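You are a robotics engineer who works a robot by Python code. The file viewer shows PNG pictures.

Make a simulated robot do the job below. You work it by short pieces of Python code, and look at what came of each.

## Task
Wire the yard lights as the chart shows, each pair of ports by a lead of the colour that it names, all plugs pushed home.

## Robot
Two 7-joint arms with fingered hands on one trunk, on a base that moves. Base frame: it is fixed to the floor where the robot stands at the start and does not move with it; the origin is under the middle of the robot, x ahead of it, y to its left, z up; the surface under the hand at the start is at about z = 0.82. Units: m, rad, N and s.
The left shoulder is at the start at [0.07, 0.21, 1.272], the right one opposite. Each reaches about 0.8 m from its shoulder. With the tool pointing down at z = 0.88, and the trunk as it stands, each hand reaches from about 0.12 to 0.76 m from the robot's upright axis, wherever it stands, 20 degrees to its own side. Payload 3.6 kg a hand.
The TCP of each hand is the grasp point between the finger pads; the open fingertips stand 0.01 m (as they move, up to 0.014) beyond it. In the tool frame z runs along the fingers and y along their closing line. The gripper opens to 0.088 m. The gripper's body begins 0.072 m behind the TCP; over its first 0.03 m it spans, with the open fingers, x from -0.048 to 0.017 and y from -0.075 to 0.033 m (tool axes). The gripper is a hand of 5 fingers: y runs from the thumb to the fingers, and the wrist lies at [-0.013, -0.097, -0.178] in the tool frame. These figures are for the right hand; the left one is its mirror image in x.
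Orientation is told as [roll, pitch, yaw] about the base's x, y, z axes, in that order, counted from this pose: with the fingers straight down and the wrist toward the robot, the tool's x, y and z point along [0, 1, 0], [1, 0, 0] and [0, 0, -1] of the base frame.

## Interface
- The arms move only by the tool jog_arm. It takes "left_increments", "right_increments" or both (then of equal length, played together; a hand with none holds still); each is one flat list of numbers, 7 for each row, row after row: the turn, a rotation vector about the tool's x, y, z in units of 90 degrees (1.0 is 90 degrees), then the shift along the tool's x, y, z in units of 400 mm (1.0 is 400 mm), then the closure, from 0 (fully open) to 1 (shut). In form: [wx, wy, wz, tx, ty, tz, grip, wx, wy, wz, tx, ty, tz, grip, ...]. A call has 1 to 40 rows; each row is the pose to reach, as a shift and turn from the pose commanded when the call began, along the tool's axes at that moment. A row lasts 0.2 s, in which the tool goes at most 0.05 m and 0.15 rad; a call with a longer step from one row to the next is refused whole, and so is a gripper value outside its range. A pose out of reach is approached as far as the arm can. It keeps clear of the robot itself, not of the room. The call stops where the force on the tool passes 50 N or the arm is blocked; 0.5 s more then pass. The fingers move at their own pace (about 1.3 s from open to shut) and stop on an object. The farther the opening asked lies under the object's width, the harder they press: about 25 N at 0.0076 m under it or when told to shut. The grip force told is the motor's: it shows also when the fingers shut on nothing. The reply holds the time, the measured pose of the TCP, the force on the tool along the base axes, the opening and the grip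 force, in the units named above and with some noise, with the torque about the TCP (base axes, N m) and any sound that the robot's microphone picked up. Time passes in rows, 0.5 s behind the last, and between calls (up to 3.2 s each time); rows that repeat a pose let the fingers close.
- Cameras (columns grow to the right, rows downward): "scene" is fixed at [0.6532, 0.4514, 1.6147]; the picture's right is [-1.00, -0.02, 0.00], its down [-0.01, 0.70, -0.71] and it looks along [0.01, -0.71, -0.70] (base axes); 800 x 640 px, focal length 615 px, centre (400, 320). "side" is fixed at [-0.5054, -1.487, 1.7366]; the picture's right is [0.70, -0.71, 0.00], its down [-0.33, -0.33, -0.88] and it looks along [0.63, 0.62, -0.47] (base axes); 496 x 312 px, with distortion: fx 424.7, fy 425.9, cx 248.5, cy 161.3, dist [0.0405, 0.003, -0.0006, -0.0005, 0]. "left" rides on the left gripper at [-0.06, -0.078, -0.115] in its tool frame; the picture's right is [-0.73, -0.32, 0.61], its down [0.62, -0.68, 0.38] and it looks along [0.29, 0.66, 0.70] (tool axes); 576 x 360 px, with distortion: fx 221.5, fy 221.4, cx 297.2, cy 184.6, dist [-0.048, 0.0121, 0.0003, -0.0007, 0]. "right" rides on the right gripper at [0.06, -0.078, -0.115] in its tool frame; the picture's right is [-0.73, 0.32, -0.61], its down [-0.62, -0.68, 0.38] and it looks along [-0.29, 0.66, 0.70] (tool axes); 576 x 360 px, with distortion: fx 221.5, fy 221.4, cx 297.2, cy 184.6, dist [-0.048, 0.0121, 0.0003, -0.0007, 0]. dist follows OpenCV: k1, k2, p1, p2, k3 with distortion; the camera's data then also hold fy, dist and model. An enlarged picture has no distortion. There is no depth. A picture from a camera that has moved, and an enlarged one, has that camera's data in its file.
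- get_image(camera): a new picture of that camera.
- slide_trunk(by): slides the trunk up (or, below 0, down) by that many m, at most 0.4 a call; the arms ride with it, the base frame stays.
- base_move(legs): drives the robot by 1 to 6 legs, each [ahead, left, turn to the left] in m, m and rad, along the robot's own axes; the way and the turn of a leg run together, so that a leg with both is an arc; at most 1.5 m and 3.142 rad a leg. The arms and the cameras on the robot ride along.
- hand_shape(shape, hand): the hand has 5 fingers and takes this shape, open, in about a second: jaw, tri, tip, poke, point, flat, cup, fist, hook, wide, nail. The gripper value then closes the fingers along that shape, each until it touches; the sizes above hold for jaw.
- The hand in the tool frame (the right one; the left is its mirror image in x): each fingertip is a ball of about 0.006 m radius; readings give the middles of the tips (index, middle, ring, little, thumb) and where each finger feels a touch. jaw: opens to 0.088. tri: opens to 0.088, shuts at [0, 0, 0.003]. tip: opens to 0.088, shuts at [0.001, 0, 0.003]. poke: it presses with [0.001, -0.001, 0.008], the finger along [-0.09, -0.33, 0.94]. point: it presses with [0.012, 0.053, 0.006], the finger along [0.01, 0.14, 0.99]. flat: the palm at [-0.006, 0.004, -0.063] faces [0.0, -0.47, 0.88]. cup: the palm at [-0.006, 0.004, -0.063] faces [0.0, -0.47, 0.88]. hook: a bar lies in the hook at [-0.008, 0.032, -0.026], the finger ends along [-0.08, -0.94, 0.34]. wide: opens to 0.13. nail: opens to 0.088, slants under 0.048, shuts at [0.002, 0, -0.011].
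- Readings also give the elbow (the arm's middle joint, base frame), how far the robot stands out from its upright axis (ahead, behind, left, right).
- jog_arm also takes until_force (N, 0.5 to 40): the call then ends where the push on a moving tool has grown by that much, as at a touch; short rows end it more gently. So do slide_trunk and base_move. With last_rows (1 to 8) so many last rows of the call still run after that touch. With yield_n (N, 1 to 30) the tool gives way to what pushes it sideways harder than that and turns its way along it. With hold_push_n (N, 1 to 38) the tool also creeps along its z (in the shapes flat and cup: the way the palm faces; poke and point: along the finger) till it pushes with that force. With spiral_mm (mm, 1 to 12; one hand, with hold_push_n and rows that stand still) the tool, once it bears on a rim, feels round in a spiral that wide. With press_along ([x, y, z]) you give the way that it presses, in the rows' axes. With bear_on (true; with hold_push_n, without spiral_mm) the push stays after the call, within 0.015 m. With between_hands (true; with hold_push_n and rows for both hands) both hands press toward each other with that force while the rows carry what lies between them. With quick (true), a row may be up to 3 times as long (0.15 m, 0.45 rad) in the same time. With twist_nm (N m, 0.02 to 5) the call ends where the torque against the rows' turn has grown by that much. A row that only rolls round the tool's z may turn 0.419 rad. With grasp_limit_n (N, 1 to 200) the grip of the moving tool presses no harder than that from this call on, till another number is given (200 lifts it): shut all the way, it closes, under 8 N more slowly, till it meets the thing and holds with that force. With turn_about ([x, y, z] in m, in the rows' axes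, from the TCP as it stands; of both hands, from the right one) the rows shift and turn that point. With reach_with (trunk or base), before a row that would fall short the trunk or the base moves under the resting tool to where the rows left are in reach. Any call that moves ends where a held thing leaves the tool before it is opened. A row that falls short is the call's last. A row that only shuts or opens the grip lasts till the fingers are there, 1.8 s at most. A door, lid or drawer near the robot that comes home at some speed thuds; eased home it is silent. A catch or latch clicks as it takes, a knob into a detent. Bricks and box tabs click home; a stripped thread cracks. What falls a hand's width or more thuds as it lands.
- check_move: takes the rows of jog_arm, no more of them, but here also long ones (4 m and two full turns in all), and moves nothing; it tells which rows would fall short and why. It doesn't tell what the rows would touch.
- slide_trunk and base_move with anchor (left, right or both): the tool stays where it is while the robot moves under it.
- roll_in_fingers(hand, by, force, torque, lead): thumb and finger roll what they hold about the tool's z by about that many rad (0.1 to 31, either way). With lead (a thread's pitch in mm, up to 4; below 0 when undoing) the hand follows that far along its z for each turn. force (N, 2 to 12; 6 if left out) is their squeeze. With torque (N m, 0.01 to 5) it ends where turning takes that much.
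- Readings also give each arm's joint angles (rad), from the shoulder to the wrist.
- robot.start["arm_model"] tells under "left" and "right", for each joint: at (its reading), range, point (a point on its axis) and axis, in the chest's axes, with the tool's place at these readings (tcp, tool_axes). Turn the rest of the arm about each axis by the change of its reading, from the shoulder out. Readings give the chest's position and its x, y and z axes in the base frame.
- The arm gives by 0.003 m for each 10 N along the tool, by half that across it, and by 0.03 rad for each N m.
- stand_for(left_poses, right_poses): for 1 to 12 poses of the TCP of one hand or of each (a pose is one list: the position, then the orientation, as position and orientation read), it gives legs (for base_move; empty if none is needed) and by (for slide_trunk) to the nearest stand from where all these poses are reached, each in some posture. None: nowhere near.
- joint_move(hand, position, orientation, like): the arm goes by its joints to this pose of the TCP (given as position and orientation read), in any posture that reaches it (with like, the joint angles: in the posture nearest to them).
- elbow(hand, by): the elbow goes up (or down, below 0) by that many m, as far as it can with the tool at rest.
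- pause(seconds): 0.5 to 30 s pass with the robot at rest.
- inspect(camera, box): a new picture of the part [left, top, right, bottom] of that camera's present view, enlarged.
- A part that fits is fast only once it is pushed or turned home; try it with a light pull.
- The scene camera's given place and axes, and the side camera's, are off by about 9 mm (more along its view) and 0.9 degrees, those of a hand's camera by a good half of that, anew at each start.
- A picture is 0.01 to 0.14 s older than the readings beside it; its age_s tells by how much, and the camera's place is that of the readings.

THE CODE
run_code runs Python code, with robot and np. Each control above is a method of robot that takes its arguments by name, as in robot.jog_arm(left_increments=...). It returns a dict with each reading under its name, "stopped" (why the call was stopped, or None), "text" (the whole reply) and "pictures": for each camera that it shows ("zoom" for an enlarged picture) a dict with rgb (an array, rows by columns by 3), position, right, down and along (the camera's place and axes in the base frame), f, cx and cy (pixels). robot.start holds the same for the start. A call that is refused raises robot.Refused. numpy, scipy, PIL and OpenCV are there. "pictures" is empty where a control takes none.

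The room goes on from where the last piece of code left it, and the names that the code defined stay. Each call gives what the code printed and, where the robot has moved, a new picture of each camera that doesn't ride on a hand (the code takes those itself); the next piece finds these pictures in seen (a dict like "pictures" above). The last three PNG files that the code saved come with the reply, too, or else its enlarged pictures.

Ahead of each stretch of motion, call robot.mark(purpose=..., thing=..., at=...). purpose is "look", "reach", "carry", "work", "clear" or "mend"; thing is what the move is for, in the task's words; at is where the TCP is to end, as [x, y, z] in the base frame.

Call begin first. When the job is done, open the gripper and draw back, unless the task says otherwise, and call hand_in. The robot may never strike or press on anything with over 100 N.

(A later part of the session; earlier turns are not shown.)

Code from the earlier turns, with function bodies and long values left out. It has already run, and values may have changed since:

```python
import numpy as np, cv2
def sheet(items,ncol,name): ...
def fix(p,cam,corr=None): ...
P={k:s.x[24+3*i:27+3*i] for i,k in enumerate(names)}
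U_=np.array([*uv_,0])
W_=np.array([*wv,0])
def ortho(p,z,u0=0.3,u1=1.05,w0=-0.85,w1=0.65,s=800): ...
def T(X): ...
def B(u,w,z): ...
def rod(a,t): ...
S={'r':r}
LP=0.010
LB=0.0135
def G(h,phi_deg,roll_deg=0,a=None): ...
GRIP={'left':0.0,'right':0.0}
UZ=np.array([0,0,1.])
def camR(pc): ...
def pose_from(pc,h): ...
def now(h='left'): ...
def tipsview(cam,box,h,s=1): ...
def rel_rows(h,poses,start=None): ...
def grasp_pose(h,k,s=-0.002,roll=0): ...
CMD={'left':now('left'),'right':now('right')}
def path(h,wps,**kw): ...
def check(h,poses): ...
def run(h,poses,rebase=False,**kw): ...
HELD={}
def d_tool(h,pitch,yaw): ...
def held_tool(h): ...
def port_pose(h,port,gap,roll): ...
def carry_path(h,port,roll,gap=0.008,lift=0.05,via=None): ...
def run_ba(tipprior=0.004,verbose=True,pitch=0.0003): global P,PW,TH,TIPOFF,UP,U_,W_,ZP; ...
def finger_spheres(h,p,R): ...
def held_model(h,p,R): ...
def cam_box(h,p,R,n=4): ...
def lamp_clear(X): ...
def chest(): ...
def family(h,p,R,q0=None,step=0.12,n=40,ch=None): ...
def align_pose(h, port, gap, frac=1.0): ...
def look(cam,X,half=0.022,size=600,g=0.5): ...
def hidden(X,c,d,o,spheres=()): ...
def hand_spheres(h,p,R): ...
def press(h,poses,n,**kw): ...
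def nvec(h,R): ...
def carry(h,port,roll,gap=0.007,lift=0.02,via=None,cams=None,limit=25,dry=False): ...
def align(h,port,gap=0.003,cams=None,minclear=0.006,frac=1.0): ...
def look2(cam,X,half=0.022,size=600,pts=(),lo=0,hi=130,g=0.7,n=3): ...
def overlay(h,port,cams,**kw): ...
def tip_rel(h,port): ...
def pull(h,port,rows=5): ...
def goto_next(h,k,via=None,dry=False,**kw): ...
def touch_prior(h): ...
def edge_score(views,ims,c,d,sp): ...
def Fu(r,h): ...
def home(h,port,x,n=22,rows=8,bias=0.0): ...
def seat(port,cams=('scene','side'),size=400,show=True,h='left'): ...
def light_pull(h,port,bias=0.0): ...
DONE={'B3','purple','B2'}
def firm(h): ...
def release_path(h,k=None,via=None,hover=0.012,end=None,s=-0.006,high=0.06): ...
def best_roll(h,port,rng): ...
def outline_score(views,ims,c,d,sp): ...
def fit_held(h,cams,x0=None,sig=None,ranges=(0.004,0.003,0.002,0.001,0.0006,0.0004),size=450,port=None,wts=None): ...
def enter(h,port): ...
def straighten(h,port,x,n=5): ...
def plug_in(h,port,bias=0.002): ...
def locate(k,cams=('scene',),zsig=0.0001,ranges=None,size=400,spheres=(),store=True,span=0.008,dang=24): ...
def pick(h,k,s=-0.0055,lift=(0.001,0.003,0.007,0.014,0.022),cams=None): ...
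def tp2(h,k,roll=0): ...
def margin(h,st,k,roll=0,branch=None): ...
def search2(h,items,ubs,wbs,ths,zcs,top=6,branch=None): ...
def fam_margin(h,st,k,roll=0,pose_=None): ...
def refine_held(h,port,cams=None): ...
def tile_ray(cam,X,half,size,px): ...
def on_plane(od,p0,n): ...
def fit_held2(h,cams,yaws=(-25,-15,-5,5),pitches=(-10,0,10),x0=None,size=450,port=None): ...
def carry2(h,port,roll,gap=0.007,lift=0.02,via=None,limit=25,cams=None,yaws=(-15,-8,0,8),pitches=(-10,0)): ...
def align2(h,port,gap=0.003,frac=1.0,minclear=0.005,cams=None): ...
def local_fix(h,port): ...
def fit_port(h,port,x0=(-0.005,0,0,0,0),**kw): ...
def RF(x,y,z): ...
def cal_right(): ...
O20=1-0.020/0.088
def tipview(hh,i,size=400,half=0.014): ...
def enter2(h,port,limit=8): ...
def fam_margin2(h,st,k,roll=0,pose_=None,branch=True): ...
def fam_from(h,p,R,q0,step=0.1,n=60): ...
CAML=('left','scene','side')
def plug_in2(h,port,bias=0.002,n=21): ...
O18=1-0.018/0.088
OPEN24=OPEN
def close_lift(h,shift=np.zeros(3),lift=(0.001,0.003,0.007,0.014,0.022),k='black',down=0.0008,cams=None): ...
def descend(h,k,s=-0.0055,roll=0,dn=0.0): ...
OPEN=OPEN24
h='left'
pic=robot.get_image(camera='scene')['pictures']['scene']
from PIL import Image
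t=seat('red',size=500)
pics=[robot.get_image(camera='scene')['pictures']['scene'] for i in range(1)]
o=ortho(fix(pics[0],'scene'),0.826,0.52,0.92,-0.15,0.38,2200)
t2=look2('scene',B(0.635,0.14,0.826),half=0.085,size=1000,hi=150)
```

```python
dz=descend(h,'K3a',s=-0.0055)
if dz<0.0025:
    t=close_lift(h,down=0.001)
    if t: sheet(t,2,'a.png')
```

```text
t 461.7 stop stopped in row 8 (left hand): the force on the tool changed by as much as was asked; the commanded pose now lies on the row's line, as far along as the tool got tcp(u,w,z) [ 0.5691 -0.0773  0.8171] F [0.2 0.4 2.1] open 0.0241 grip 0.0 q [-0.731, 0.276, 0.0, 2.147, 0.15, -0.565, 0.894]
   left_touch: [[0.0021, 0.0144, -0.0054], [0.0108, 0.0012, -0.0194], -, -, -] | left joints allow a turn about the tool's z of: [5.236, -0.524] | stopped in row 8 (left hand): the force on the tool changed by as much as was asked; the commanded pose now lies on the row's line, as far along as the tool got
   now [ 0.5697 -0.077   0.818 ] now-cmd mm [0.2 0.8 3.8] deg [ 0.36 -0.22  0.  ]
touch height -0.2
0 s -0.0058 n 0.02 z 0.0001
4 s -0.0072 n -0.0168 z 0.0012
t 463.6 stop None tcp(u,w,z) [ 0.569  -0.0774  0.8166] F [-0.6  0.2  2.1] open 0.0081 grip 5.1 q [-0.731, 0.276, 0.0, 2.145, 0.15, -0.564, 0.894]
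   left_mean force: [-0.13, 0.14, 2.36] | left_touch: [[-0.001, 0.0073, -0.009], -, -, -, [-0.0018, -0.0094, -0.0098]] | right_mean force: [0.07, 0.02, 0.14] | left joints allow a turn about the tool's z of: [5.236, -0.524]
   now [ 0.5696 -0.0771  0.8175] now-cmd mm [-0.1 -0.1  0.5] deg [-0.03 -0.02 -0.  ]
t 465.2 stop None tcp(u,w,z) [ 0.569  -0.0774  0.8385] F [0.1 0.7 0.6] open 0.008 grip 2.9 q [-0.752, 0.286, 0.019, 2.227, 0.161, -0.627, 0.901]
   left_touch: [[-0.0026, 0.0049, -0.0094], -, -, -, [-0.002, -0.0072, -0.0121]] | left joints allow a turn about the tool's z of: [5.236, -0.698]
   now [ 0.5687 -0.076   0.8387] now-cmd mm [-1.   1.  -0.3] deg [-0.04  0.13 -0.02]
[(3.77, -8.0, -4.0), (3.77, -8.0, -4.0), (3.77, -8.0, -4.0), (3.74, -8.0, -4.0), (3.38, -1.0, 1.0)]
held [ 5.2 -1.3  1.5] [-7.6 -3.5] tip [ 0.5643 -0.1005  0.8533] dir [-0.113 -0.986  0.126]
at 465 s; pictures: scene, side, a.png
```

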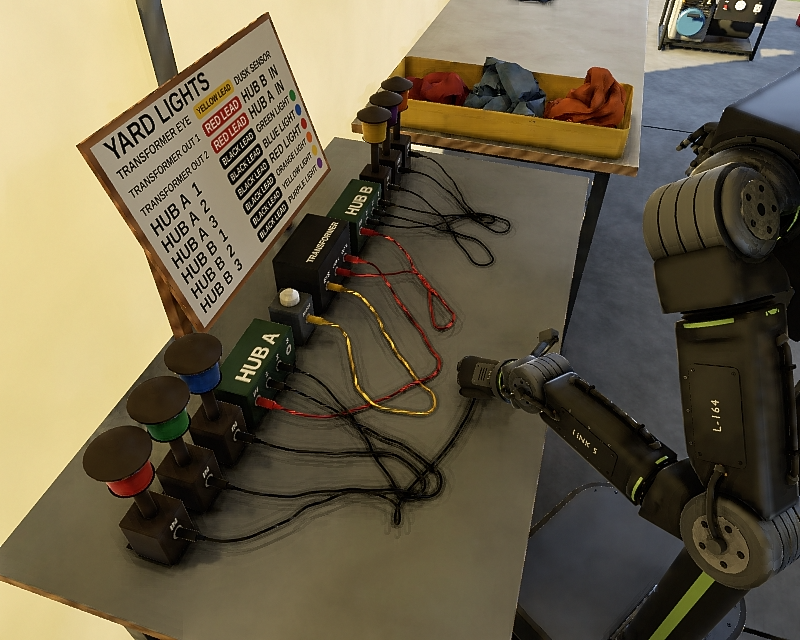

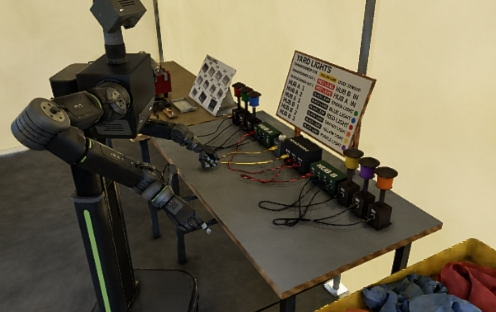

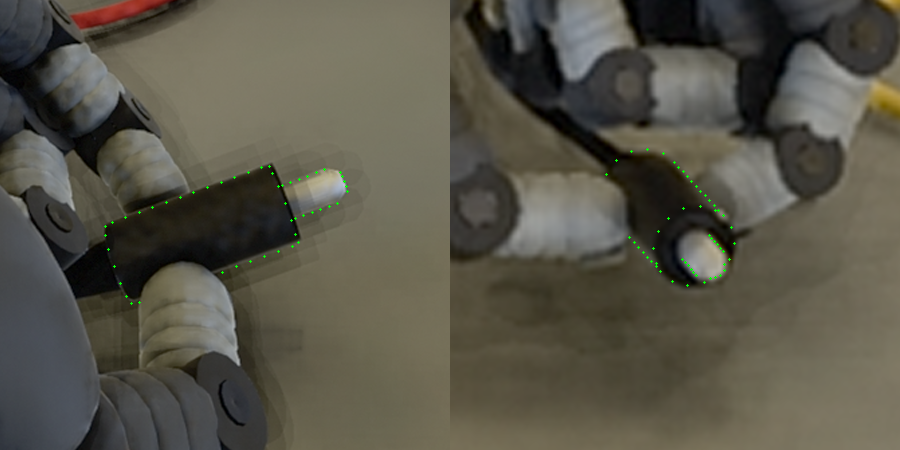

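```python
H0=HELD[h].copy()
firm(h); HELD[h][3]=np.radians(-7); HELD[h][4]=np.radians(-2); print(HELD[h])
for roll in (2,4,7,10):
    for via in ([(B(0.72,-0.02,0.89),G(h,-28,2))],[(B(0.70,-0.03,0.895),G(h,-40,2))]):
        print(roll,end=' '); carry(h,'A3',roll,gap=0.007,lift=0.02,via=via,dry=True)
```

```text
[ 0.00567006 -0.00183647  0.00203883 -0.12217305 -0.03490659]
2 19 left hand would fall short: row 13, 14, 15 (row 13: the arm would meet the robot's body; short by 0.004 m and 0.017 rad; another posture of the arm reaches the last pose; with reach_with the robot looks for a place from which the rows are in reach)
left fingertips at the last pose, as now bent (base frame): [[0.839, -0.247, 0.862], [0.812, -0.253, 0.89], [0.797, -0.251, 0.889], [0.786, -0.25, 0.889], [0.832, -0.267, 0.863]] lamp clearance 224
2 19 left hand would fall short: row 14 (row 14: the arm would meet the robot's body; short by 0.027 m and 0.122 rad; another posture of the arm reaches the last pose; with reach_with the robot looks for a place from which the rows are in reach)
left fingertips at the last pose, as now bent (base frame): [[0.839, -0.247, 0.862], [0.812, -0.253, 0.89], [0.797, -0.251, 0.889], [0.786, -0.25, 0.889], [0.832, -0.267, 0.863]] lamp clearance 224
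4 19 left hand would fall short: row 13, 14, 15 (row 13: the arm would meet the robot's body; short by 0.004 m and 0.017 rad; another posture of the arm reaches the last pose; with reach_with the robot looks for a place from which the rows are in reach)
left fingertips at the last pose, as now bent (base frame): [[0.839, -0.247, 0.863], [0.812, -0.254, 0.89], [0.797, -0.252, 0.889], [0.786, -0.25, 0.889], [0.832, -0.267, 0.862]] lamp clearance 228
4 19 left hand would fall short: row 14 (row 14: the arm would meet the robot's body; short by 0.027 m and 0.122 rad; another posture of the arm reaches the last pose; with reach_with the robot looks for a place from which the rows are in reach)
left fingertips at the last pose, as now bent (base frame): [[0.839, -0.247, 0.863], [0.812, -0.254, 0.89], [0.797, -0.252, 0.889], [0.786, -0.25, 0.889], [0.832, -0.267, 0.862]] lamp clearance 228
7 19 left hand would fall short: row 13, 14, 15 (row 13: the arm would meet the robot's body; short by 0.004 m and 0.017 rad; another posture of the arm reaches the last pose; with reach_with the robot looks for a place from which the rows are in reach)
left fingertips at the last pose, as now bent (base frame): [[0.839, -0.246, 0.863], [0.812, -0.255, 0.89], [0.796, -0.253, 0.889], [0.785, -0.252, 0.889], [0.832, -0.267, 0.862]] lamp clearance 236
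7 19 left hand would fall short: row 14, 15 (row 14: the arm would meet the robot's body; short by 0.028 m and 0.122 rad; another posture of the arm reaches the last pose; with reach_with the robot looks for a place from which the rows are in reach)
left fingertips at the last pose, as now bent (base frame): [[0.839, -0.246, 0.863], [0.812, -0.255, 0.89], [0.796, -0.253, 0.889], [0.785, -0.252, 0.889], [0.832, -0.267, 0.862]] lamp clearance 236
10 19 left hand would fall short: row 13, 14, 15 (row 13: the arm would meet the robot's body; short by 0.004 m and 0.017 rad; another posture of the arm reaches the last pose; with reach_with the robot looks for a place from which the rows are in reach)
left fingertips at the last pose, as now bent (base frame): [[0.839, -0.246, 0.864], [0.811, -0.257, 0.889], [0.796, -0.255, 0.888], [0.785, -0.253, 0.888], [0.832, -0.267, 0.861]] lamp clearance 242
10 19 left hand would fall short: row 14, 15 (row 14: the arm would meet the robot's body; short by 0.028 m and 0.14 rad; another posture of the arm reaches the last pose; with reach_with the robot looks for a place from which the rows are in reach)
left fingertips at the last pose, as now bent (base frame): [[0.839, -0.246, 0.864], [0.811, -0.257, 0.889], [0.796, -0.255, 0.888], [0.785, -0.253, 0.888], [0.832, -0.267, 0.861]] lamp clearance 242
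at 465 s; pictures: scene, side
```

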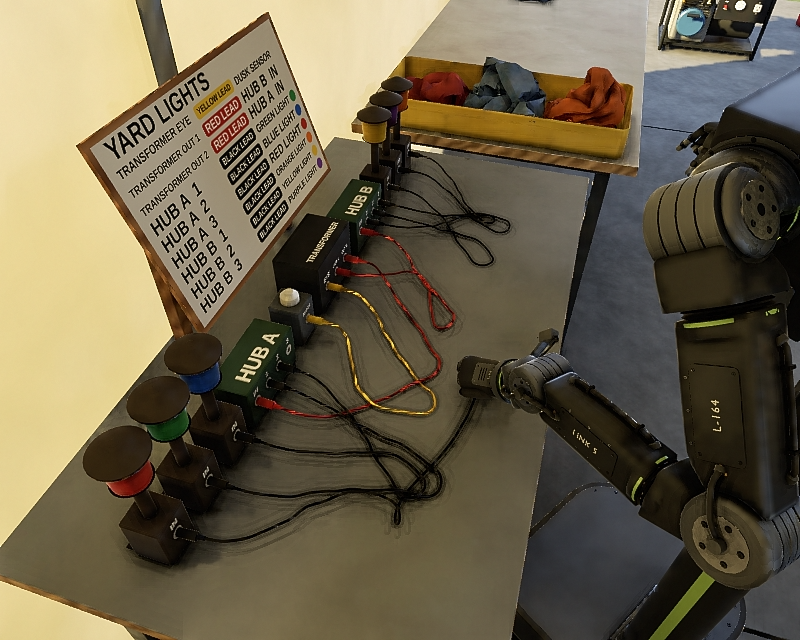

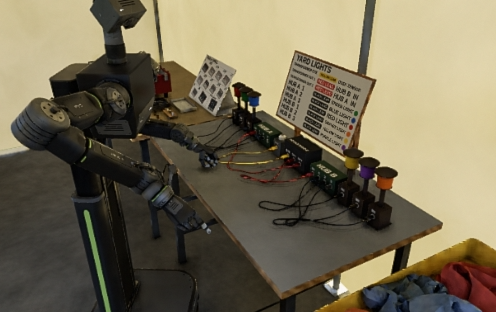

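```python
good=[]
for roll in (5,):
    for (u,w,z,ph) in [(0.72,0.0,0.89,-28),(0.72,0.02,0.89,-28),(0.75,0.0,0.89,-30),(0.75,0.02,0.89,-25),(0.77,0.0,0.89,-30),(0.74,0.0,0.88,-20),(0.72,0.03,0.88,-20),(0.76,-0.01,0.885,-15),(0.70,0.0,0.88,-20),(0.78,0.01,0.88,-20),(0.72,0.05,0.89,-28)]:
        via=[(B(u,w,z),G(h,ph,2))]
        ps=carry_path(h,'A3',roll,gap=0.007,lift=0.02,via=via); ps+=[ps[-1]]
        pe,Re=port_pose(h,'A3',-LP-0.004,roll); c=check(h,ps+[(pe,Re,1.0)])
        print((u,w,z,ph),len(ps),c[:130].replace('\n',' '))
```

```text
(0.72, 0.0, 0.89, -28) 19 left hand would fall short: row 14, 15 (row 14: the arm would meet the robot's body; short by 0.026 m and 0.105 rad; another postu
(0.72, 0.02, 0.89, -28) 19 left hand would fall short: row 14 (row 14: the arm would meet the robot's body; short by 0.019 m and 0.07 rad; another posture of
(0.75, 0.0, 0.89, -30) 19 left hand would fall short: row 14 (row 14: the arm would meet the robot's body; short by 0.008 m and 0.052 rad; another posture o
(0.75, 0.02, 0.89, -25) 19 left hand would fall short: row 14 (row 14: the arm would meet the robot's body; short by 0.009 m and 0.052 rad; another posture o
(0.77, 0.0, 0.89, -30) 19 left hand would fall short: row 14 (row 14: the arm would meet the robot's body; short by 0.003 m and 0.017 rad; another posture o
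(0.74, 0.0, 0.88, -20) 19 left hand would fall short: row 14 (row 14: the arm would meet the robot's body; short by 0.024 m and 0.105 rad; another posture o
(0.72, 0.03, 0.88, -20) 19 left hand would fall short: row 14 (row 14: the arm would meet the robot's body; short by 0.029 m and 0.087 rad; another posture o
(0.76, -0.01, 0.885, -15) 19 left hand would fall short: row 14, 15 (row 14: the arm would meet the robot's body; short by 0.027 m and 0.122 rad; another postu
(0.7, 0.0, 0.88, -20) 19 left hand would fall short: row 13, 14, 15, 16, 17, 18, 19 (row 13: the arm would meet the robot's body; short by 0.021 m and 0.07
(0.78, 0.01, 0.88, -20) 19 left hand would fall short: row 14 (row 14: the arm would meet the robot's body; short by 0.003 m and 0.017 rad; another posture o
(0.72, 0.05, 0.89, -28) 19 left hand would fall short: row 14 (row 14: the arm would meet the robot's body; short by 0.012 m and 0.052 rad; another posture o
at 465 s; pictures: scene, side
```

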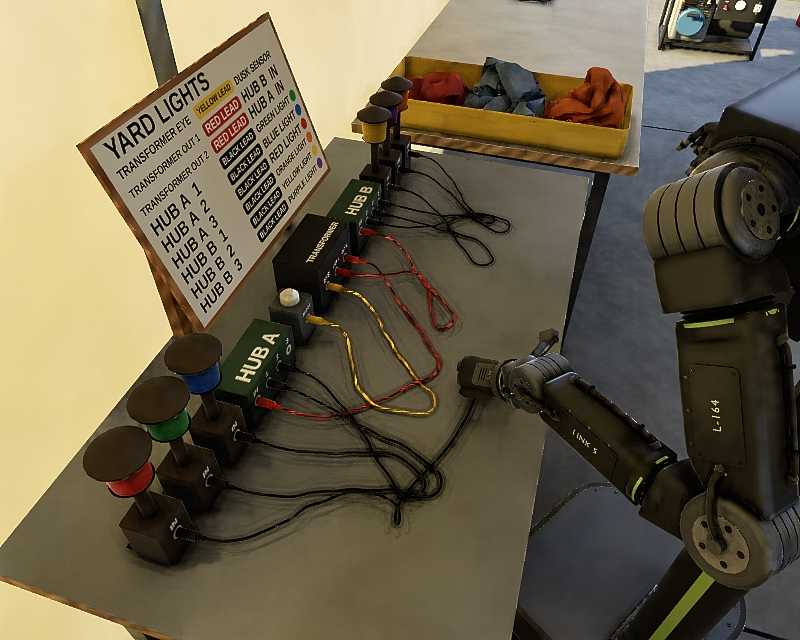

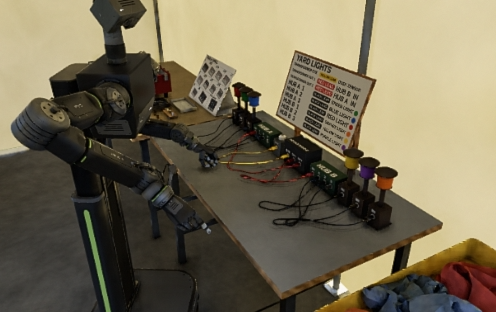

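```python
def cpath(roll,via,back=0.04,dyaw=-6,gap=0.007,lift=0.02):
    p,R=CMD[h]; pe,Re=port_pose(h,'A3',gap,roll)
    R2=rod(UZ,np.radians(dyaw))@Re
    wps=[(p+lift*UZ,R)]+via+[(pe-back*U_+0.008*UZ,R2),(pe-0.004*U_,Re)]
    ps=path(h,wps,vp=0.035); ps+=[(pe-0.001*U_,Re,ps[-1][2]),(pe,Re,ps[-1][2])]
    return ps+[ps[-1]]
for pit in (-7,-4):
  HELD[h][3]=np.radians(pit)
  for roll in (4,7):
    for dyaw in (0,-6,-10):
      for (u,w,z,ph) in [(0.72,-0.01,0.89,-35),(0.76,0.0,0.885,-28)]:
        ps=cpath(roll,[(B(u,w,z),G(h,ph,2))],dyaw=dyaw); pe,Re=port_pose(h,'A3',-LP-0.004,roll); c=check(h,ps+[(pe,Re,1.0)])
        print(pit,roll,dyaw,(u,w,z,ph),len(ps),c[:120].replace('\n',' '))
```

```text
-7 4 0 (0.72, -0.01, 0.89, -35) 19 left hand would fall short: row 14 (row 14: the arm would meet the robot's body; short by 0.017 m and 0.087 rad; another
-7 4 0 (0.76, 0.0, 0.885, -28) 19 left hand would fall short: row 14 (row 14: the arm would meet the robot's body; short by 0.006 m and 0.035 rad; another
-7 4 -6 (0.72, -0.01, 0.89, -35) 18 every row is in reach
-7 4 -6 (0.76, 0.0, 0.885, -28) 18 every row is in reach
-7 4 -10 (0.72, -0.01, 0.89, -35) 18 every row is in reach
-7 4 -10 (0.76, 0.0, 0.885, -28) 18 every row is in reach
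-7 7 0 (0.72, -0.01, 0.89, -35) 19 left hand would fall short: row 14 (row 14: the arm would meet the robot's body; short by 0.017 m and 0.087 rad; another
-7 7 0 (0.76, 0.0, 0.885, -28) 19 left hand would fall short: row 14 (row 14: the arm would meet the robot's body; short by 0.006 m and 0.035 rad; another
-7 7 -6 (0.72, -0.01, 0.89, -35) 18 every row is in reach
-7 7 -6 (0.76, 0.0, 0.885, -28) 18 every row is in reach
-7 7 -10 (0.72, -0.01, 0.89, -35) 18 every row is in reach
-7 7 -10 (0.76, 0.0, 0.885, -28) 18 every row is in reach
-4 4 0 (0.72, -0.01, 0.89, -35) 19 every row is in reach
-4 4 0 (0.76, 0.0, 0.885, -28) 19 every row is in reach
-4 4 -6 (0.72, -0.01, 0.89, -35) 18 every row is in reach
-4 4 -6 (0.76, 0.0, 0.885, -28) 18 every row is in reach
-4 4 -10 (0.72, -0.01, 0.89, -35) 18 every row is in reach
-4 4 -10 (0.76, 0.0, 0.885, -28) 18 every row is in reach
-4 7 0 (0.72, -0.01, 0.89, -35) 19 every row is in reach
-4 7 0 (0.76, 0.0, 0.885, -28) 19 every row is in reach
-4 7 -6 (0.72, -0.01, 0.89, -35) 18 every row is in reach
-4 7 -6 (0.76, 0.0, 0.885, -28) 18 every row is in reach
-4 7 -10 (0.72, -0.01, 0.89, -35) 18 every row is in reach
-4 7 -10 (0.76, 0.0, 0.885, -28) 18 every row is in reach
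at 465 s; pictures: scene, side
```

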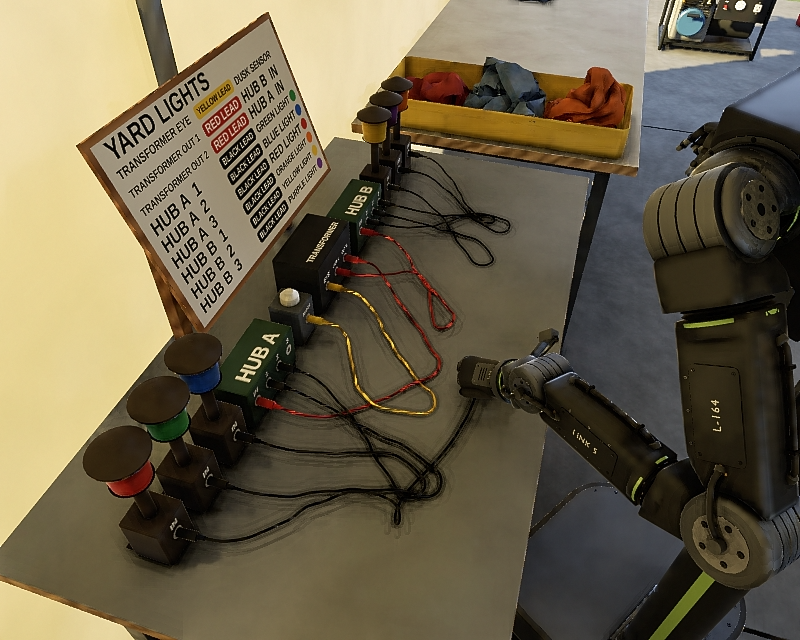

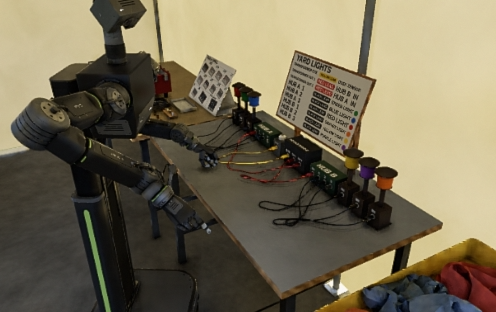

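```python
HELD[h][3]=np.radians(-6); roll=6
ps=cpath(roll,[(B(0.73,-0.005,0.89),G(h,-33,2))],dyaw=-7); pe,Re=port_pose(h,'A3',-LP-0.004,roll); c=check(h,ps+[(pe,Re,1.0)]); print(c)
if c=='every row is in reach':
    robot.mark(purpose='carry',thing='plug of the black lead to HUB A 3',at=list(ps[-1][0]))
    r=run(h,ps,grasp_limit_n=18); print(r[h+'_fingertips'][0],r[h+'_fingertips'][4])
    if not r['stopped']:
        t=fit_held2(h,CAML,yaws=(-10,-2,6),pitches=(-14,-4),x0=[HELD[h][0],HELD[h][1],HELD[h][2],0,0],port='A3')
        sheet(t+[cv2.resize(x,(450,450)) for x in overlay(h,'A3',CAML,size=500)],3,'a.png')
```

```text
every row is in reach
t 469.1 stop None tcp(u,w,z) [ 0.8558 -0.0119  0.8523] F [-0.7  0.6 -0.4] open 0.0069 grip 8.0 q [0.447, -0.126, 0.421, 1.236, -1.131, -1.403, 2.019]
   left_touch: [[-0.0044, 0.006, -0.0101], -, -, -, [-0.004, -0.0079, -0.0121]] | left joints allow a turn about the tool's z of: [2.793, -1.92]
   now [ 0.8551 -0.0123  0.8517] now-cmd mm [-1.4 -2.  -3.3] deg [-0.12  0.12 -0.11]
[-0.0038, 0.0079, -0.0107] [-0.0043, -0.0121, -0.0121]
rings {'A1': 14, 'A2': 16, 'A3': 48, 'dusk': 13} DL mm [-0.1 -0.5  0.4] res 0.2
[(5.15, -12.0, -2.0), (5.08, -12.0, -2.0), (5.08, -12.0, -2.0), (5.0, -13.0, -2.0), (4.99, -13.0, -2.0)]
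held [ 6.5 -1.3  2.7] [-11.6  -1.9] tip [-7.7 -2.4  0.8] dir [ 0.995 -0.01   0.096]
at 469 s; pictures: scene, side, a.png
```

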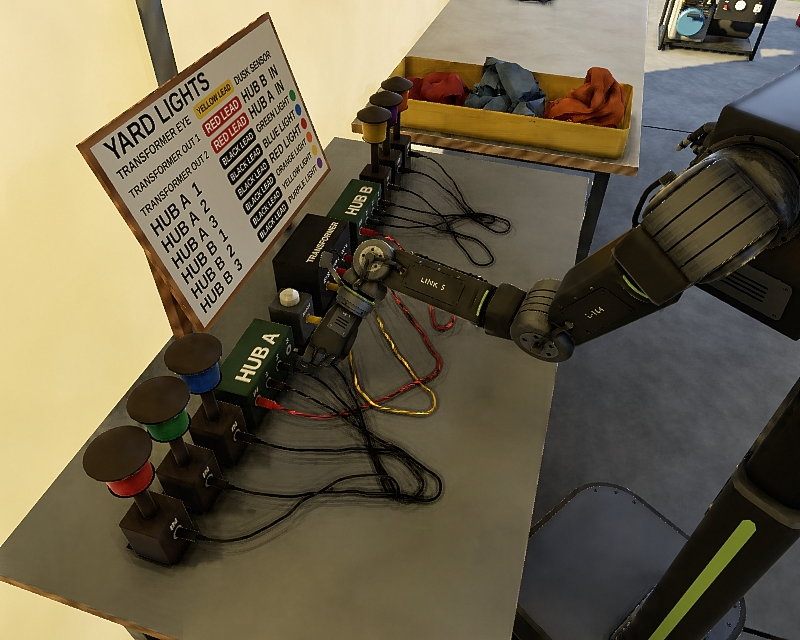

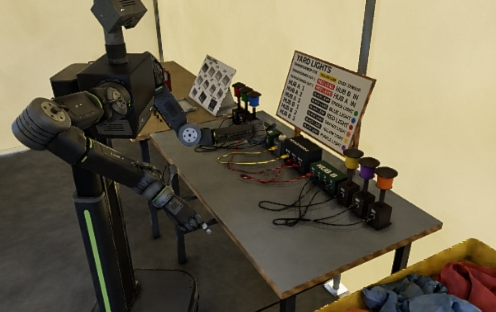

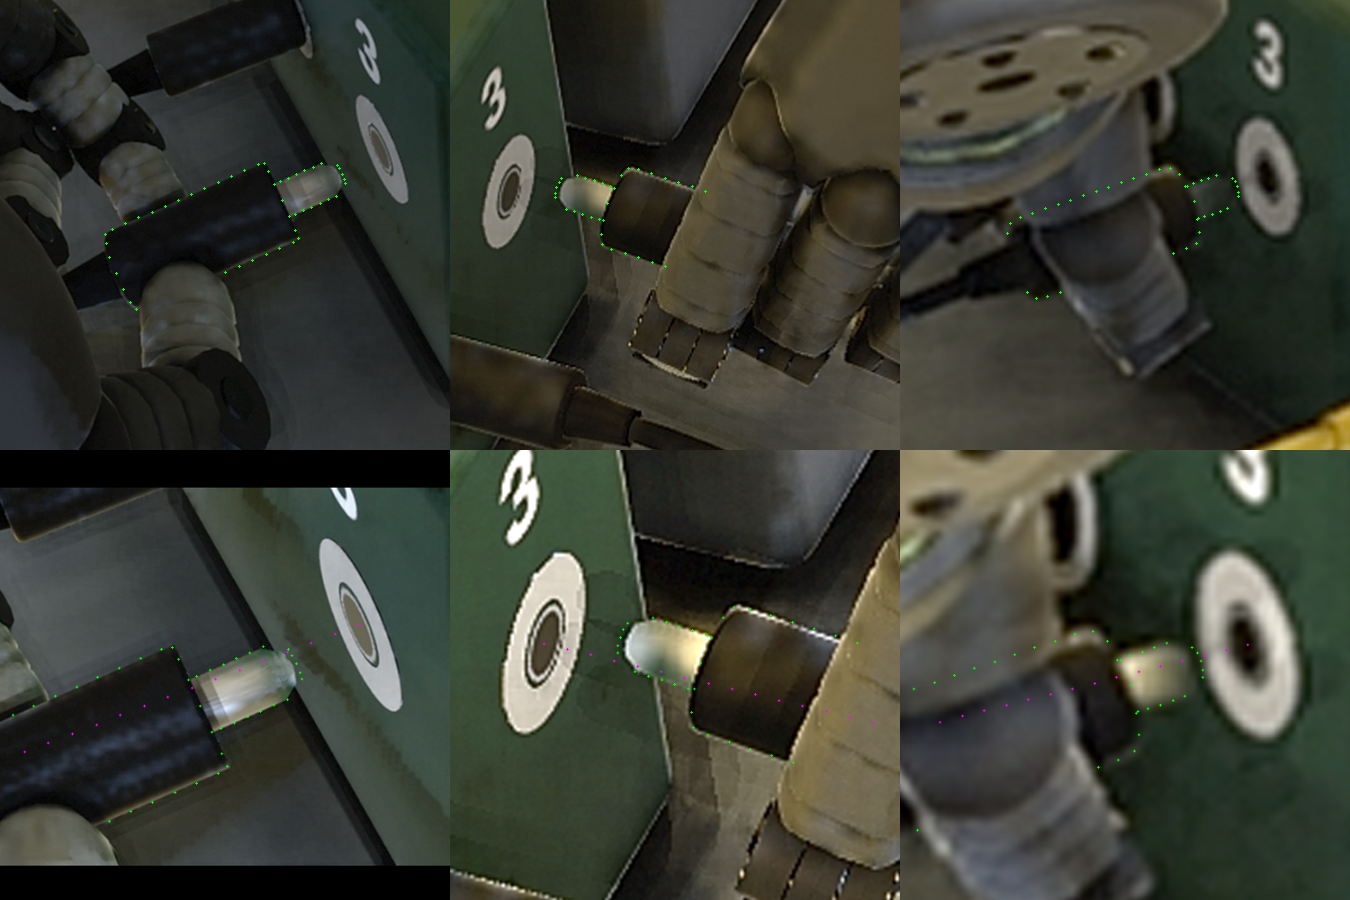

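```python
print([ (j['range']) for j in robot.start['arm_model']['left']['joints']] if 'joints' in robot.start['arm_model']['left'] else robot.start['arm_model']['left'].keys())
for fr in (1,0.7,0.4,0):
    pe,Re=align_pose(h,'A3',0.003,fr); ps=path(h,[(pe,Re)],vp=0.005,vr=0.07,ease=False)
    print(fr,check(h,ps+[(pe+(0.003+LP+0.006)*U_,Re,1.0)])[:150])
```

```text
dict_keys(['at', 'range', 'point', 'axis', 'slides', 'tcp', 'tool_axes'])
1 every row is in reach
0.7 every row is in reach
0.4 every row is in reach
0 every row is in reach
at 469 s; pictures: scene, side
```

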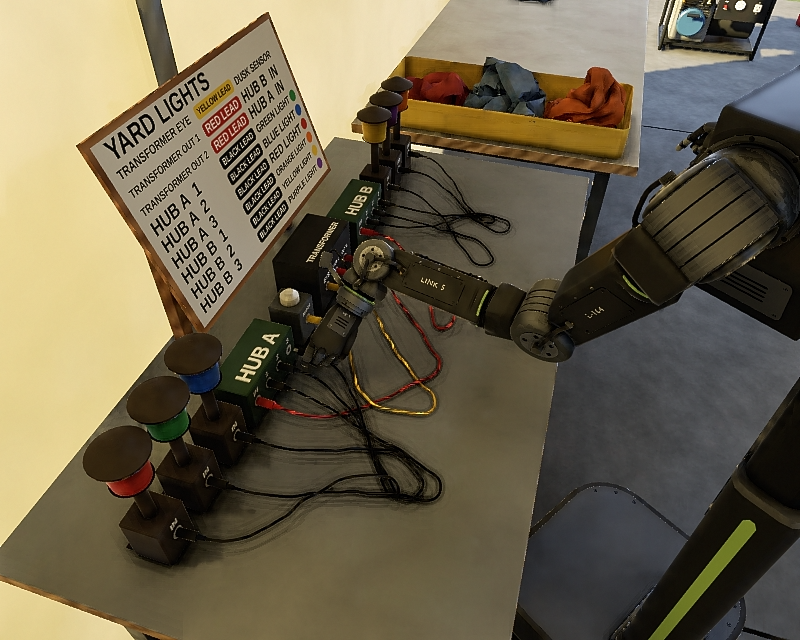

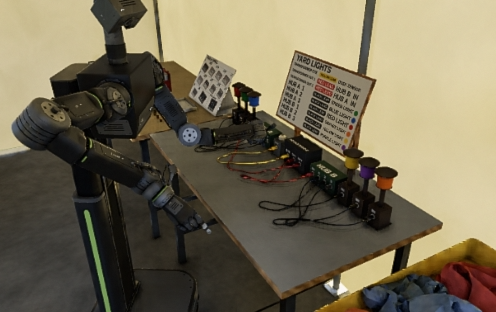

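```python
t=align2(h,'A3',frac=0.7,cams=CAML); sheet(t,3,'a.png'); print(tip_rel(h,'A3')); print(S['r']['left_fingertips'], S['r']['left_grip_force'])
```

```text
frac 0.7 clear 233 3
t 470.3 stop None tcp(u,w,z) [ 0.8594 -0.0104  0.8521] F [ 0.1 -0.4 -0.1] open 0.0069 grip 7.9 q [0.515, -0.138, 0.501, 1.178, -1.175, -1.41, 1.951]
   left_mean force: [0.29, 0.31, -0.71] | left_touch: [[-0.0034, 0.0048, -0.0105], -, -, -, [-0.0038, -0.0086, -0.012]] | right_mean force: [-0.03, 0.37, -0.28] | left joints allow a turn about the tool's z of: [5.76, -1.571]
   now [ 0.8585 -0.0095  0.8516] now-cmd mm [-1.7 -1.4 -4.5] deg [ 0.14  0.5  -0.09]
rings {'A1': 15, 'A2': 15, 'A3': 48} DL mm [ 0.8 -0.4  1.4] res 0.14
[(5.1, -13.0, -2.0), (5.09, -13.0, -2.0), (5.09, -13.0, -2.0), (5.09, -13.0, -2.0), (5.03, -13.0, -2.0)]
held [ 6.5 -1.5  2.9] [-13.4  -2.1] tip [-2.1  0.3  0.6] dir [ 0.999 -0.01   0.051]
(array([-0.00209789,  0.00029476,  0.00057559]), array([ 0.99864387, -0.01024056,  0.05104455]))
[[-0.0038, 0.0079, -0.0107], [0.0073, -0.0008, -0.0502], [0.0207, -0.0033, -0.055], [0.0313, -0.0052, -0.0603], [-0.0022, -0.012, -0.0121]] 7.9
at 471 s; pictures: scene, side, a.png
```

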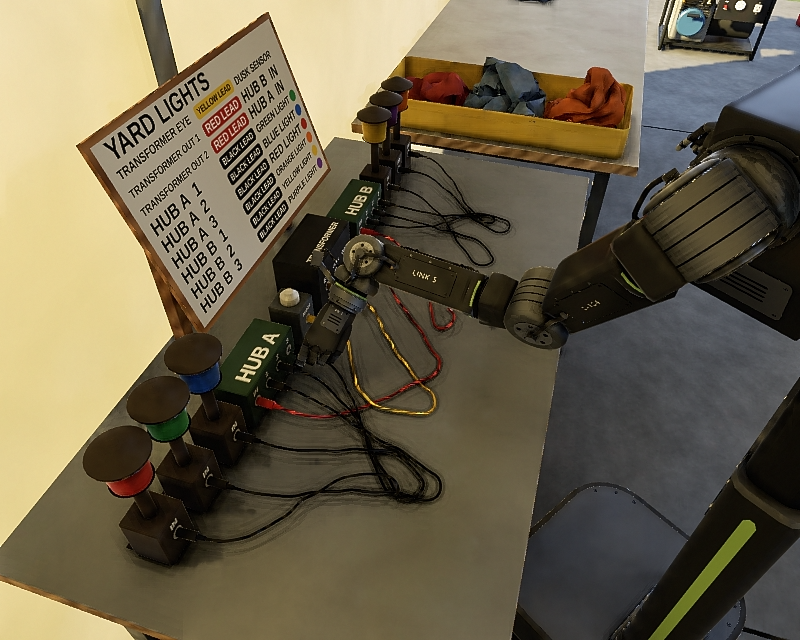

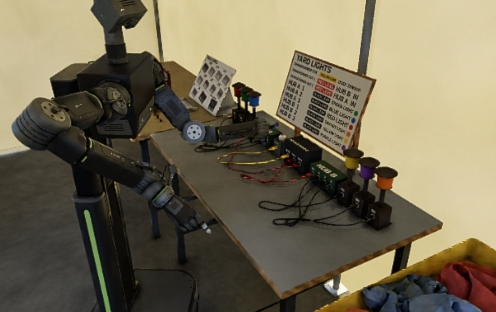

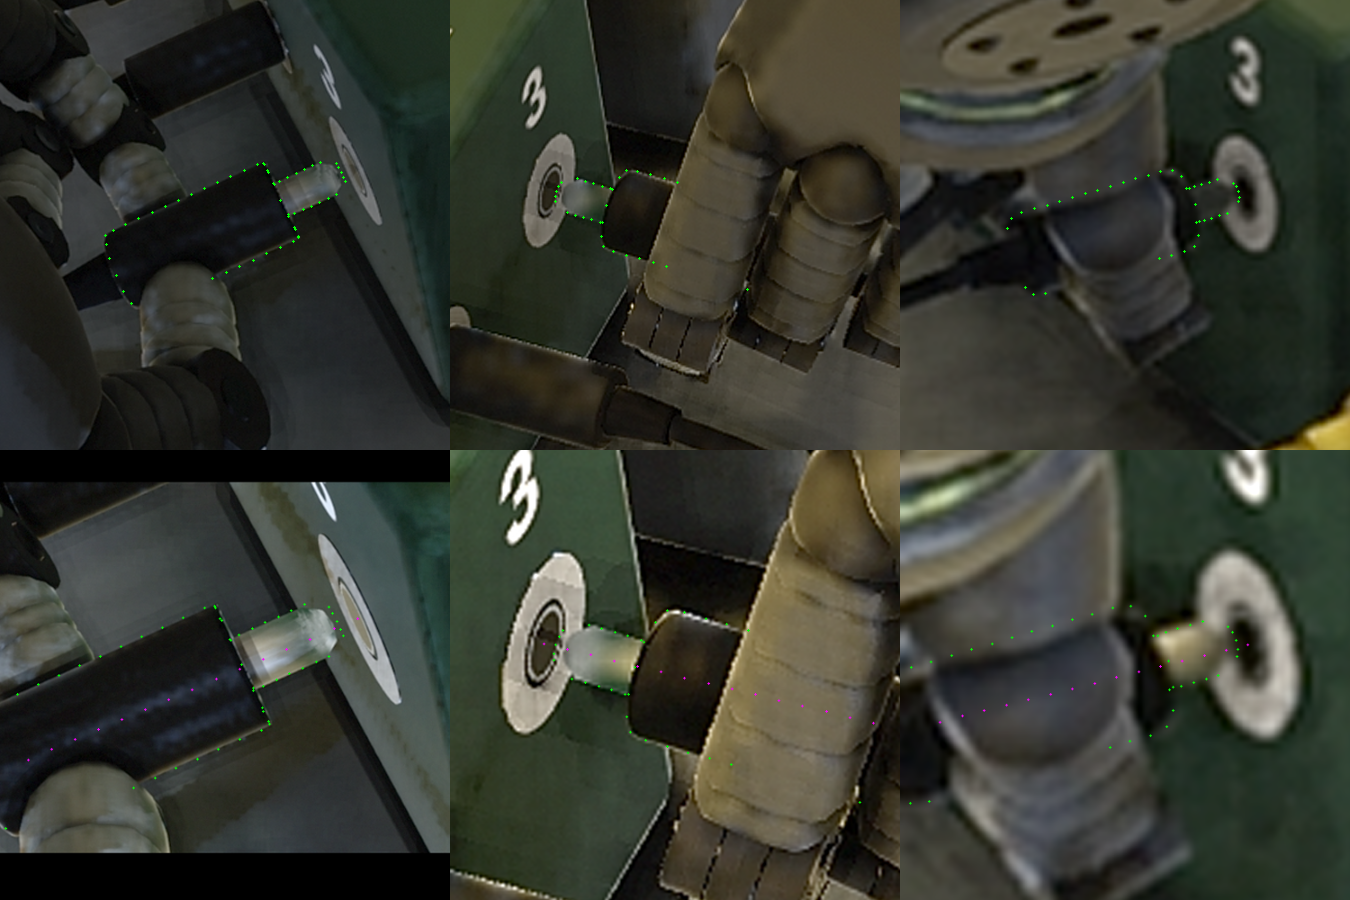

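```python
x,t=enter2(h,'A3',limit=18); S['x']=x
sheet(t+[cv2.resize(look2(c,P['A3']-0.014*U_,half=0.028,size=500),(400,400)) for c in ('left','scene')],4,'a.png'); print(S['r']['left_fingertips'], S['r']['left_grip_force'])
```

```text
t 472.3 stop stopped in row 6 (left hand): the force on the tool changed by as much as was asked; the commanded pose now lies on the row's line, as far along as the tool got tcp(u,w,z) [ 0.867  -0.011   0.8526] F [-0.6 -0.2  0. ] open 0.0064 grip 13.2 q [0.538, -0.122, 0.501, 1.14, -1.175, -1.405, 1.963]
   left_touch: [[-0.0039, 0.0049, -0.0114], -, -, -, [-0.0027, -0.0081, -0.0119]] | left joints allow a turn about the tool's z of: [5.76, -1.571] | stopped in row 6 (left hand): the force on the tool changed by as much as was asked; the commanded pose now lies on the row's line, as far along as the tool got
   now [ 0.8652 -0.0109  0.8529] now-cmd mm [-5.5 -2.3 -4.6] deg [ 0.08  0.47 -0.1 ]
rings {'A1': 20, 'A2': 17, 'A3': 43} DL mm [1.  0.3 0.9] res 0.21
scan -6.5 gap,w,z mm [-6.41  0.12 -0.14] yaw,pitch [-0.3  1.1] body centre rel mm [-19.9   0.2  -0.5]
[[-0.0028, 0.008, -0.0099], [0.0073, -0.0008, -0.0502], [0.0207, -0.0033, -0.055], [0.0313, -0.0052, -0.0603], [-0.0021, -0.0125, -0.0115]] 13.2
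at 472 s; pictures: scene, side, a.png
```

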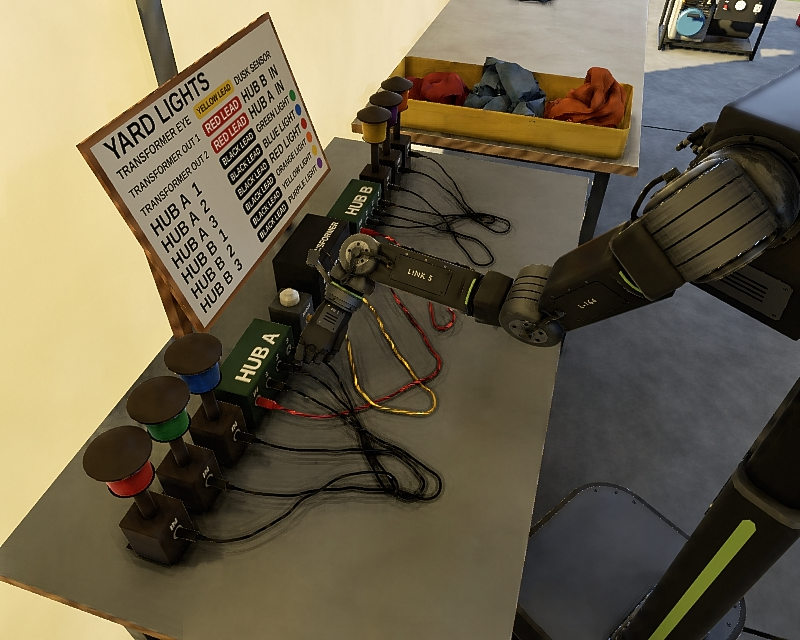

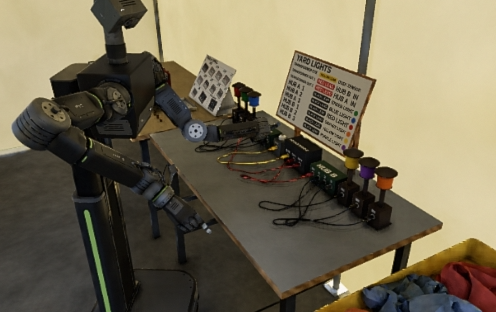

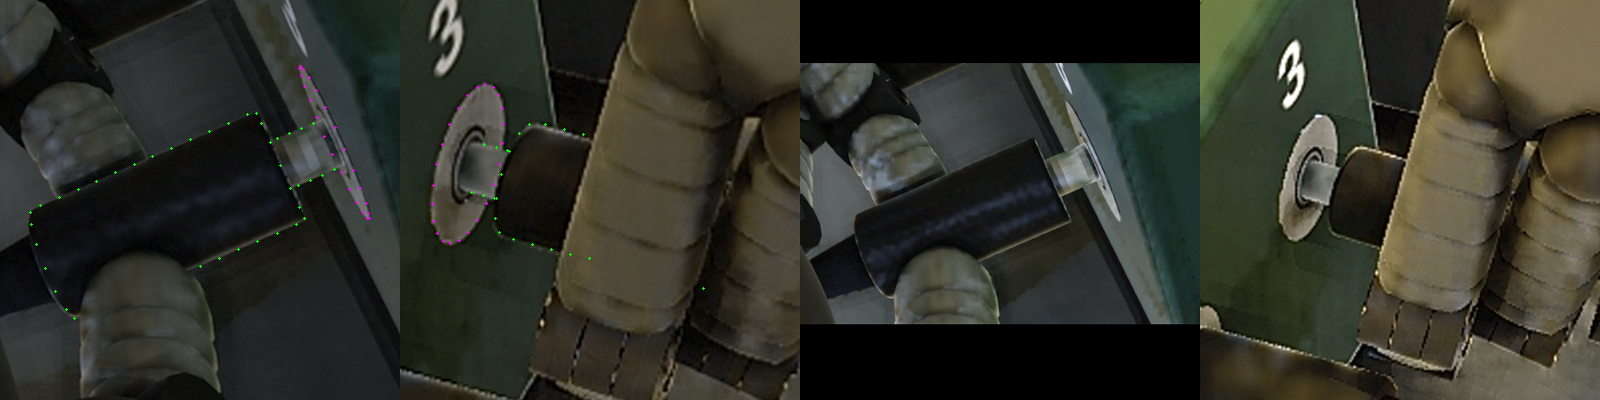

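```python
port='A3'; p,R=CMD[h]; c=np.array([-(LB-x[0])*np.tan(x[3])+x[1],-(LB-x[0])*np.tan(x[4])+x[2]]); corr=np.clip(-0.8*c,-0.002,0.002); corr=corr[0]*W_+corr[1]*UZ
yb=-R[:,1]*0.0012; yb-=U_*(yb@U_)
robot.mark(purpose='work',thing='press the plug home in HUB A 3',at=list(p+corr-x[0]*U_))
r=press(h,[(p+corr*min(1,(i+1)/2)+yb*min(1,(i+1)/4),R,1.0) for i in range(9)],21,grasp_limit_n=25); snap='snap' in r['text']
x,tiles=fit_port(h,port,x0=(-0.0005 if snap else -0.004,0,0,0,0)); S['x']=x
if snap and x[0]>-0.0015:
    ok,tiles=light_pull(h,port); print('OK',ok)
sheet(tiles+[cv2.resize(look2(c,P['A3']-0.014*U_,half=0.028,size=500),(400,400)) for c in ('left','scene')],4,'a.png')
```

```text
t 474.4 stop None tcp(u,w,z) [ 0.8749 -0.0114  0.853 ] F [-15.3   1.3  -1. ] open 0.0068 grip 25.2 q [0.579, -0.096, 0.504, 1.056, -1.175, -1.396, 1.993]
   left_mean force: [-11.08, 5.01, -0.55] | left_touch: [[-0.0025, 0.0056, -0.0108], -, -, -, [-0.001, -0.0072, -0.0127]] | right_mean force: [0.13, -0.02, 0.01] | left joints allow a turn about the tool's z of: [5.411, -1.396] | heard: snap
   now [ 0.8744 -0.0107  0.8537] now-cmd mm [9.1 1.6 0.5] deg [ 0.06 -0.02  0.15]
face edge-on, DL kept [1.  0.3 0.9]
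scan -0.4 gap,w,z mm [0.18 0.65 0.76] yaw,pitch [-7.9  7.5] body centre rel mm [-13.1   2.5  -1. ]
t 475.2 stop None tcp(u,w,z) [ 0.874  -0.0103  0.8526] F [-4.2 -0.5  0.8] open 0.0063 grip 24.8 q [0.562, -0.106, 0.503, 1.094, -1.173, -1.4, 1.977]
   left_touch: [[-0.0029, 0.0051, -0.0108], -, -, -, [-0.0025, -0.007, -0.0117]] | left joints allow a turn about the tool's z of: [5.585, -1.571]
   now [ 0.8727 -0.0097  0.8533] now-cmd mm [ 5.6  0.7 -0.1] deg [ 0.06  0.04 -0.16]
t 476.5 stop None tcp(u,w,z) [ 0.8725 -0.0116  0.8517] F [ 2.6 -0.2 -0.3] open 0.0064 grip 15.7 q [0.555, -0.112, 0.503, 1.108, -1.173, -1.401, 1.972]
   left_touch: [[-0.0027, 0.0041, -0.0103], -, -, -, [-0.0045, -0.0076, -0.0116]] | left joints allow a turn about the tool's z of: [5.585, -1.571]
   now [ 0.8712 -0.0104  0.8524] now-cmd mm [ 1.2 -0.7 -0.9] deg [-0.09  0.03 -0.09]
face edge-on, DL kept [1.  0.3 0.9]
scan 0.0 gap,w,z mm [-0.19  0.29  0.12] yaw,pitch [-2.6  5.3] body centre rel mm [-13.6   0.9  -1.2]
OK True
at 476 s; pictures: scene, side, a.png
```

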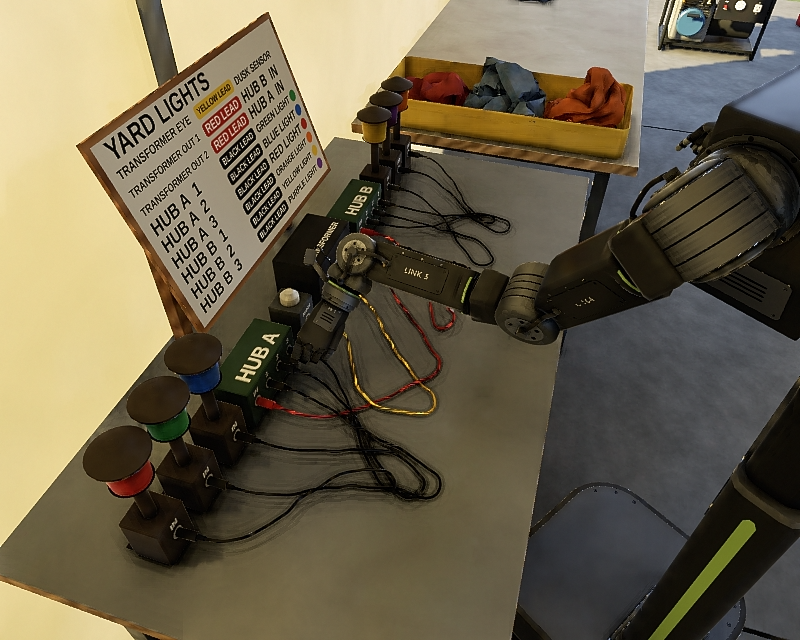

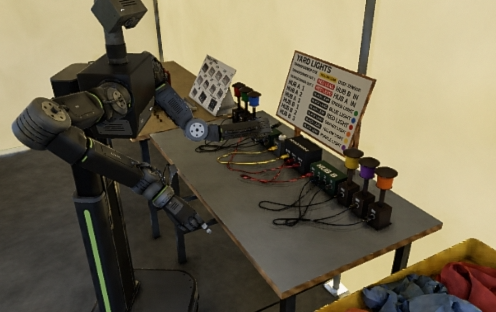

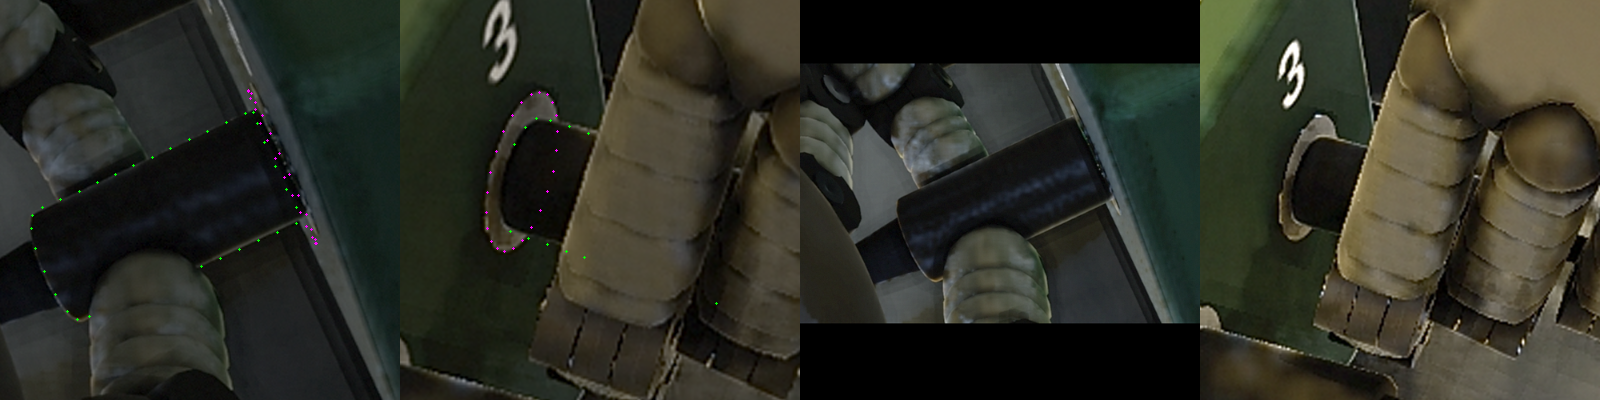

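```python
DONE.add('A3')
p,R=CMD[h]; n=nvec(h,R); print(T(n), Fu(S['r'],h))
def relp(dy1,dy2,via,end):
    g0=GRIP[h]; ps=[(p,R,O18)]*2; GRIP[h]=O18
    wps=[(p+0.012*n-0.020*U_,rod(UZ,np.radians(dy1))@R,O18),(p+0.025*n+0.025*UZ-0.045*U_,rod(UZ,np.radians(dy2))@R,O18)]+via+end
    ps+=path(h,wps,start=(p,R)); GRIP[h]=g0
    return ps+[ps[-1]]
for dy1,dy2 in ((0,0),(0,-6),(-2,-10)):
    for via in ([(B(0.74,0.04,0.96),G(h,-25,0),0.4)],[(B(0.72,0.08,0.98),G(h,-35,0),0.4)]):
        for end in ([(RF(0.36,0.42,1.0),G(h,-45,0),0.0)],[(RF(0.33,0.30,1.02),G(h,-60,0),0.0)]):
            ps=relp(dy1,dy2,via,end); print(dy1,dy2,T(via[0][0]).round(2),T(end[0][0]).round(2),len(ps),check(h,ps)[:110].replace('\n',' '))
```

```text
[ 0.17980243 -0.10367862  0.97822381] 2.5554753290938916
0 0 [0.74 0.04 0.96] [0.72 0.07 1.  ] 13 left hand would fall short: row 4, 5, 6, 7, 8, 9, 10, 11, 12, 13 (row 4: the arm would meet the robot's body; 
0 0 [0.74 0.04 0.96] [ 0.63 -0.01  1.02] 15 left hand would fall short: row 4, 5, 6, 7, 8, 9, 10, 11, 12, 13, 14, 15 (row 4: the arm would meet the robot'
0 0 [0.72 0.08 0.98] [0.72 0.07 1.  ] 13 left hand would fall short: row 4, 5, 6, 7, 8, 9, 10, 11, 12, 13 (row 4: the arm would meet the robot's body; 
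0 0 [0.72 0.08 0.98] [ 0.63 -0.01  1.02] 14 left hand would fall short: row 4, 5, 6, 7, 8, 9, 10, 11, 12, 13, 14 (row 4: the arm would meet the robot's bo
0 -6 [0.74 0.04 0.96] [0.72 0.07 1.  ] 12 left hand would fall short: row 4, 5, 6, 7, 8, 9, 10, 11, 12 (row 4: the arm would meet the robot's body; shor
0 -6 [0.74 0.04 0.96] [ 0.63 -0.01  1.02] 14 left hand would fall short: row 4, 5, 6, 7, 8, 9, 10, 11, 12, 13, 14 (row 4: the arm would meet the robot's bo
0 -6 [0.72 0.08 0.98] [0.72 0.07 1.  ] 13 left hand would fall short: row 4, 5, 6, 7, 8, 9, 10, 11, 12, 13 (row 4: the arm would meet the robot's body; 
0 -6 [0.72 0.08 0.98] [ 0.63 -0.01  1.02] 14 left hand would fall short: row 4, 5, 6, 7, 8, 9, 10, 11, 12, 13, 14 (row 4: the arm would meet the robot's bo
-2 -10 [0.74 0.04 0.96] [0.72 0.07 1.  ] 12 left hand would fall short: row 5, 6, 7, 8, 9, 10, 11, 12 (row 5: the arm would meet the robot's body; short b
-2 -10 [0.74 0.04 0.96] [ 0.63 -0.01  1.02] 14 left hand would fall short: row 4, 5, 6, 7, 8, 9, 10, 11, 12, 13, 14 (row 4: the arm would meet the robot's bo
-2 -10 [0.72 0.08 0.98] [0.72 0.07 1.  ] 13 left hand would fall short: row 5, 6, 7, 8, 9, 10, 11, 12, 13 (row 5: the arm would meet the robot's body; sho
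-2 -10 [0.72 0.08 0.98] [ 0.63 -0.01  1.02] 14 left hand would fall short: row 5, 6, 7, 8, 9, 10, 11, 12, 13, 14 (row 5: the arm would meet the robot's body;
at 476 s; pictures: scene, side
```

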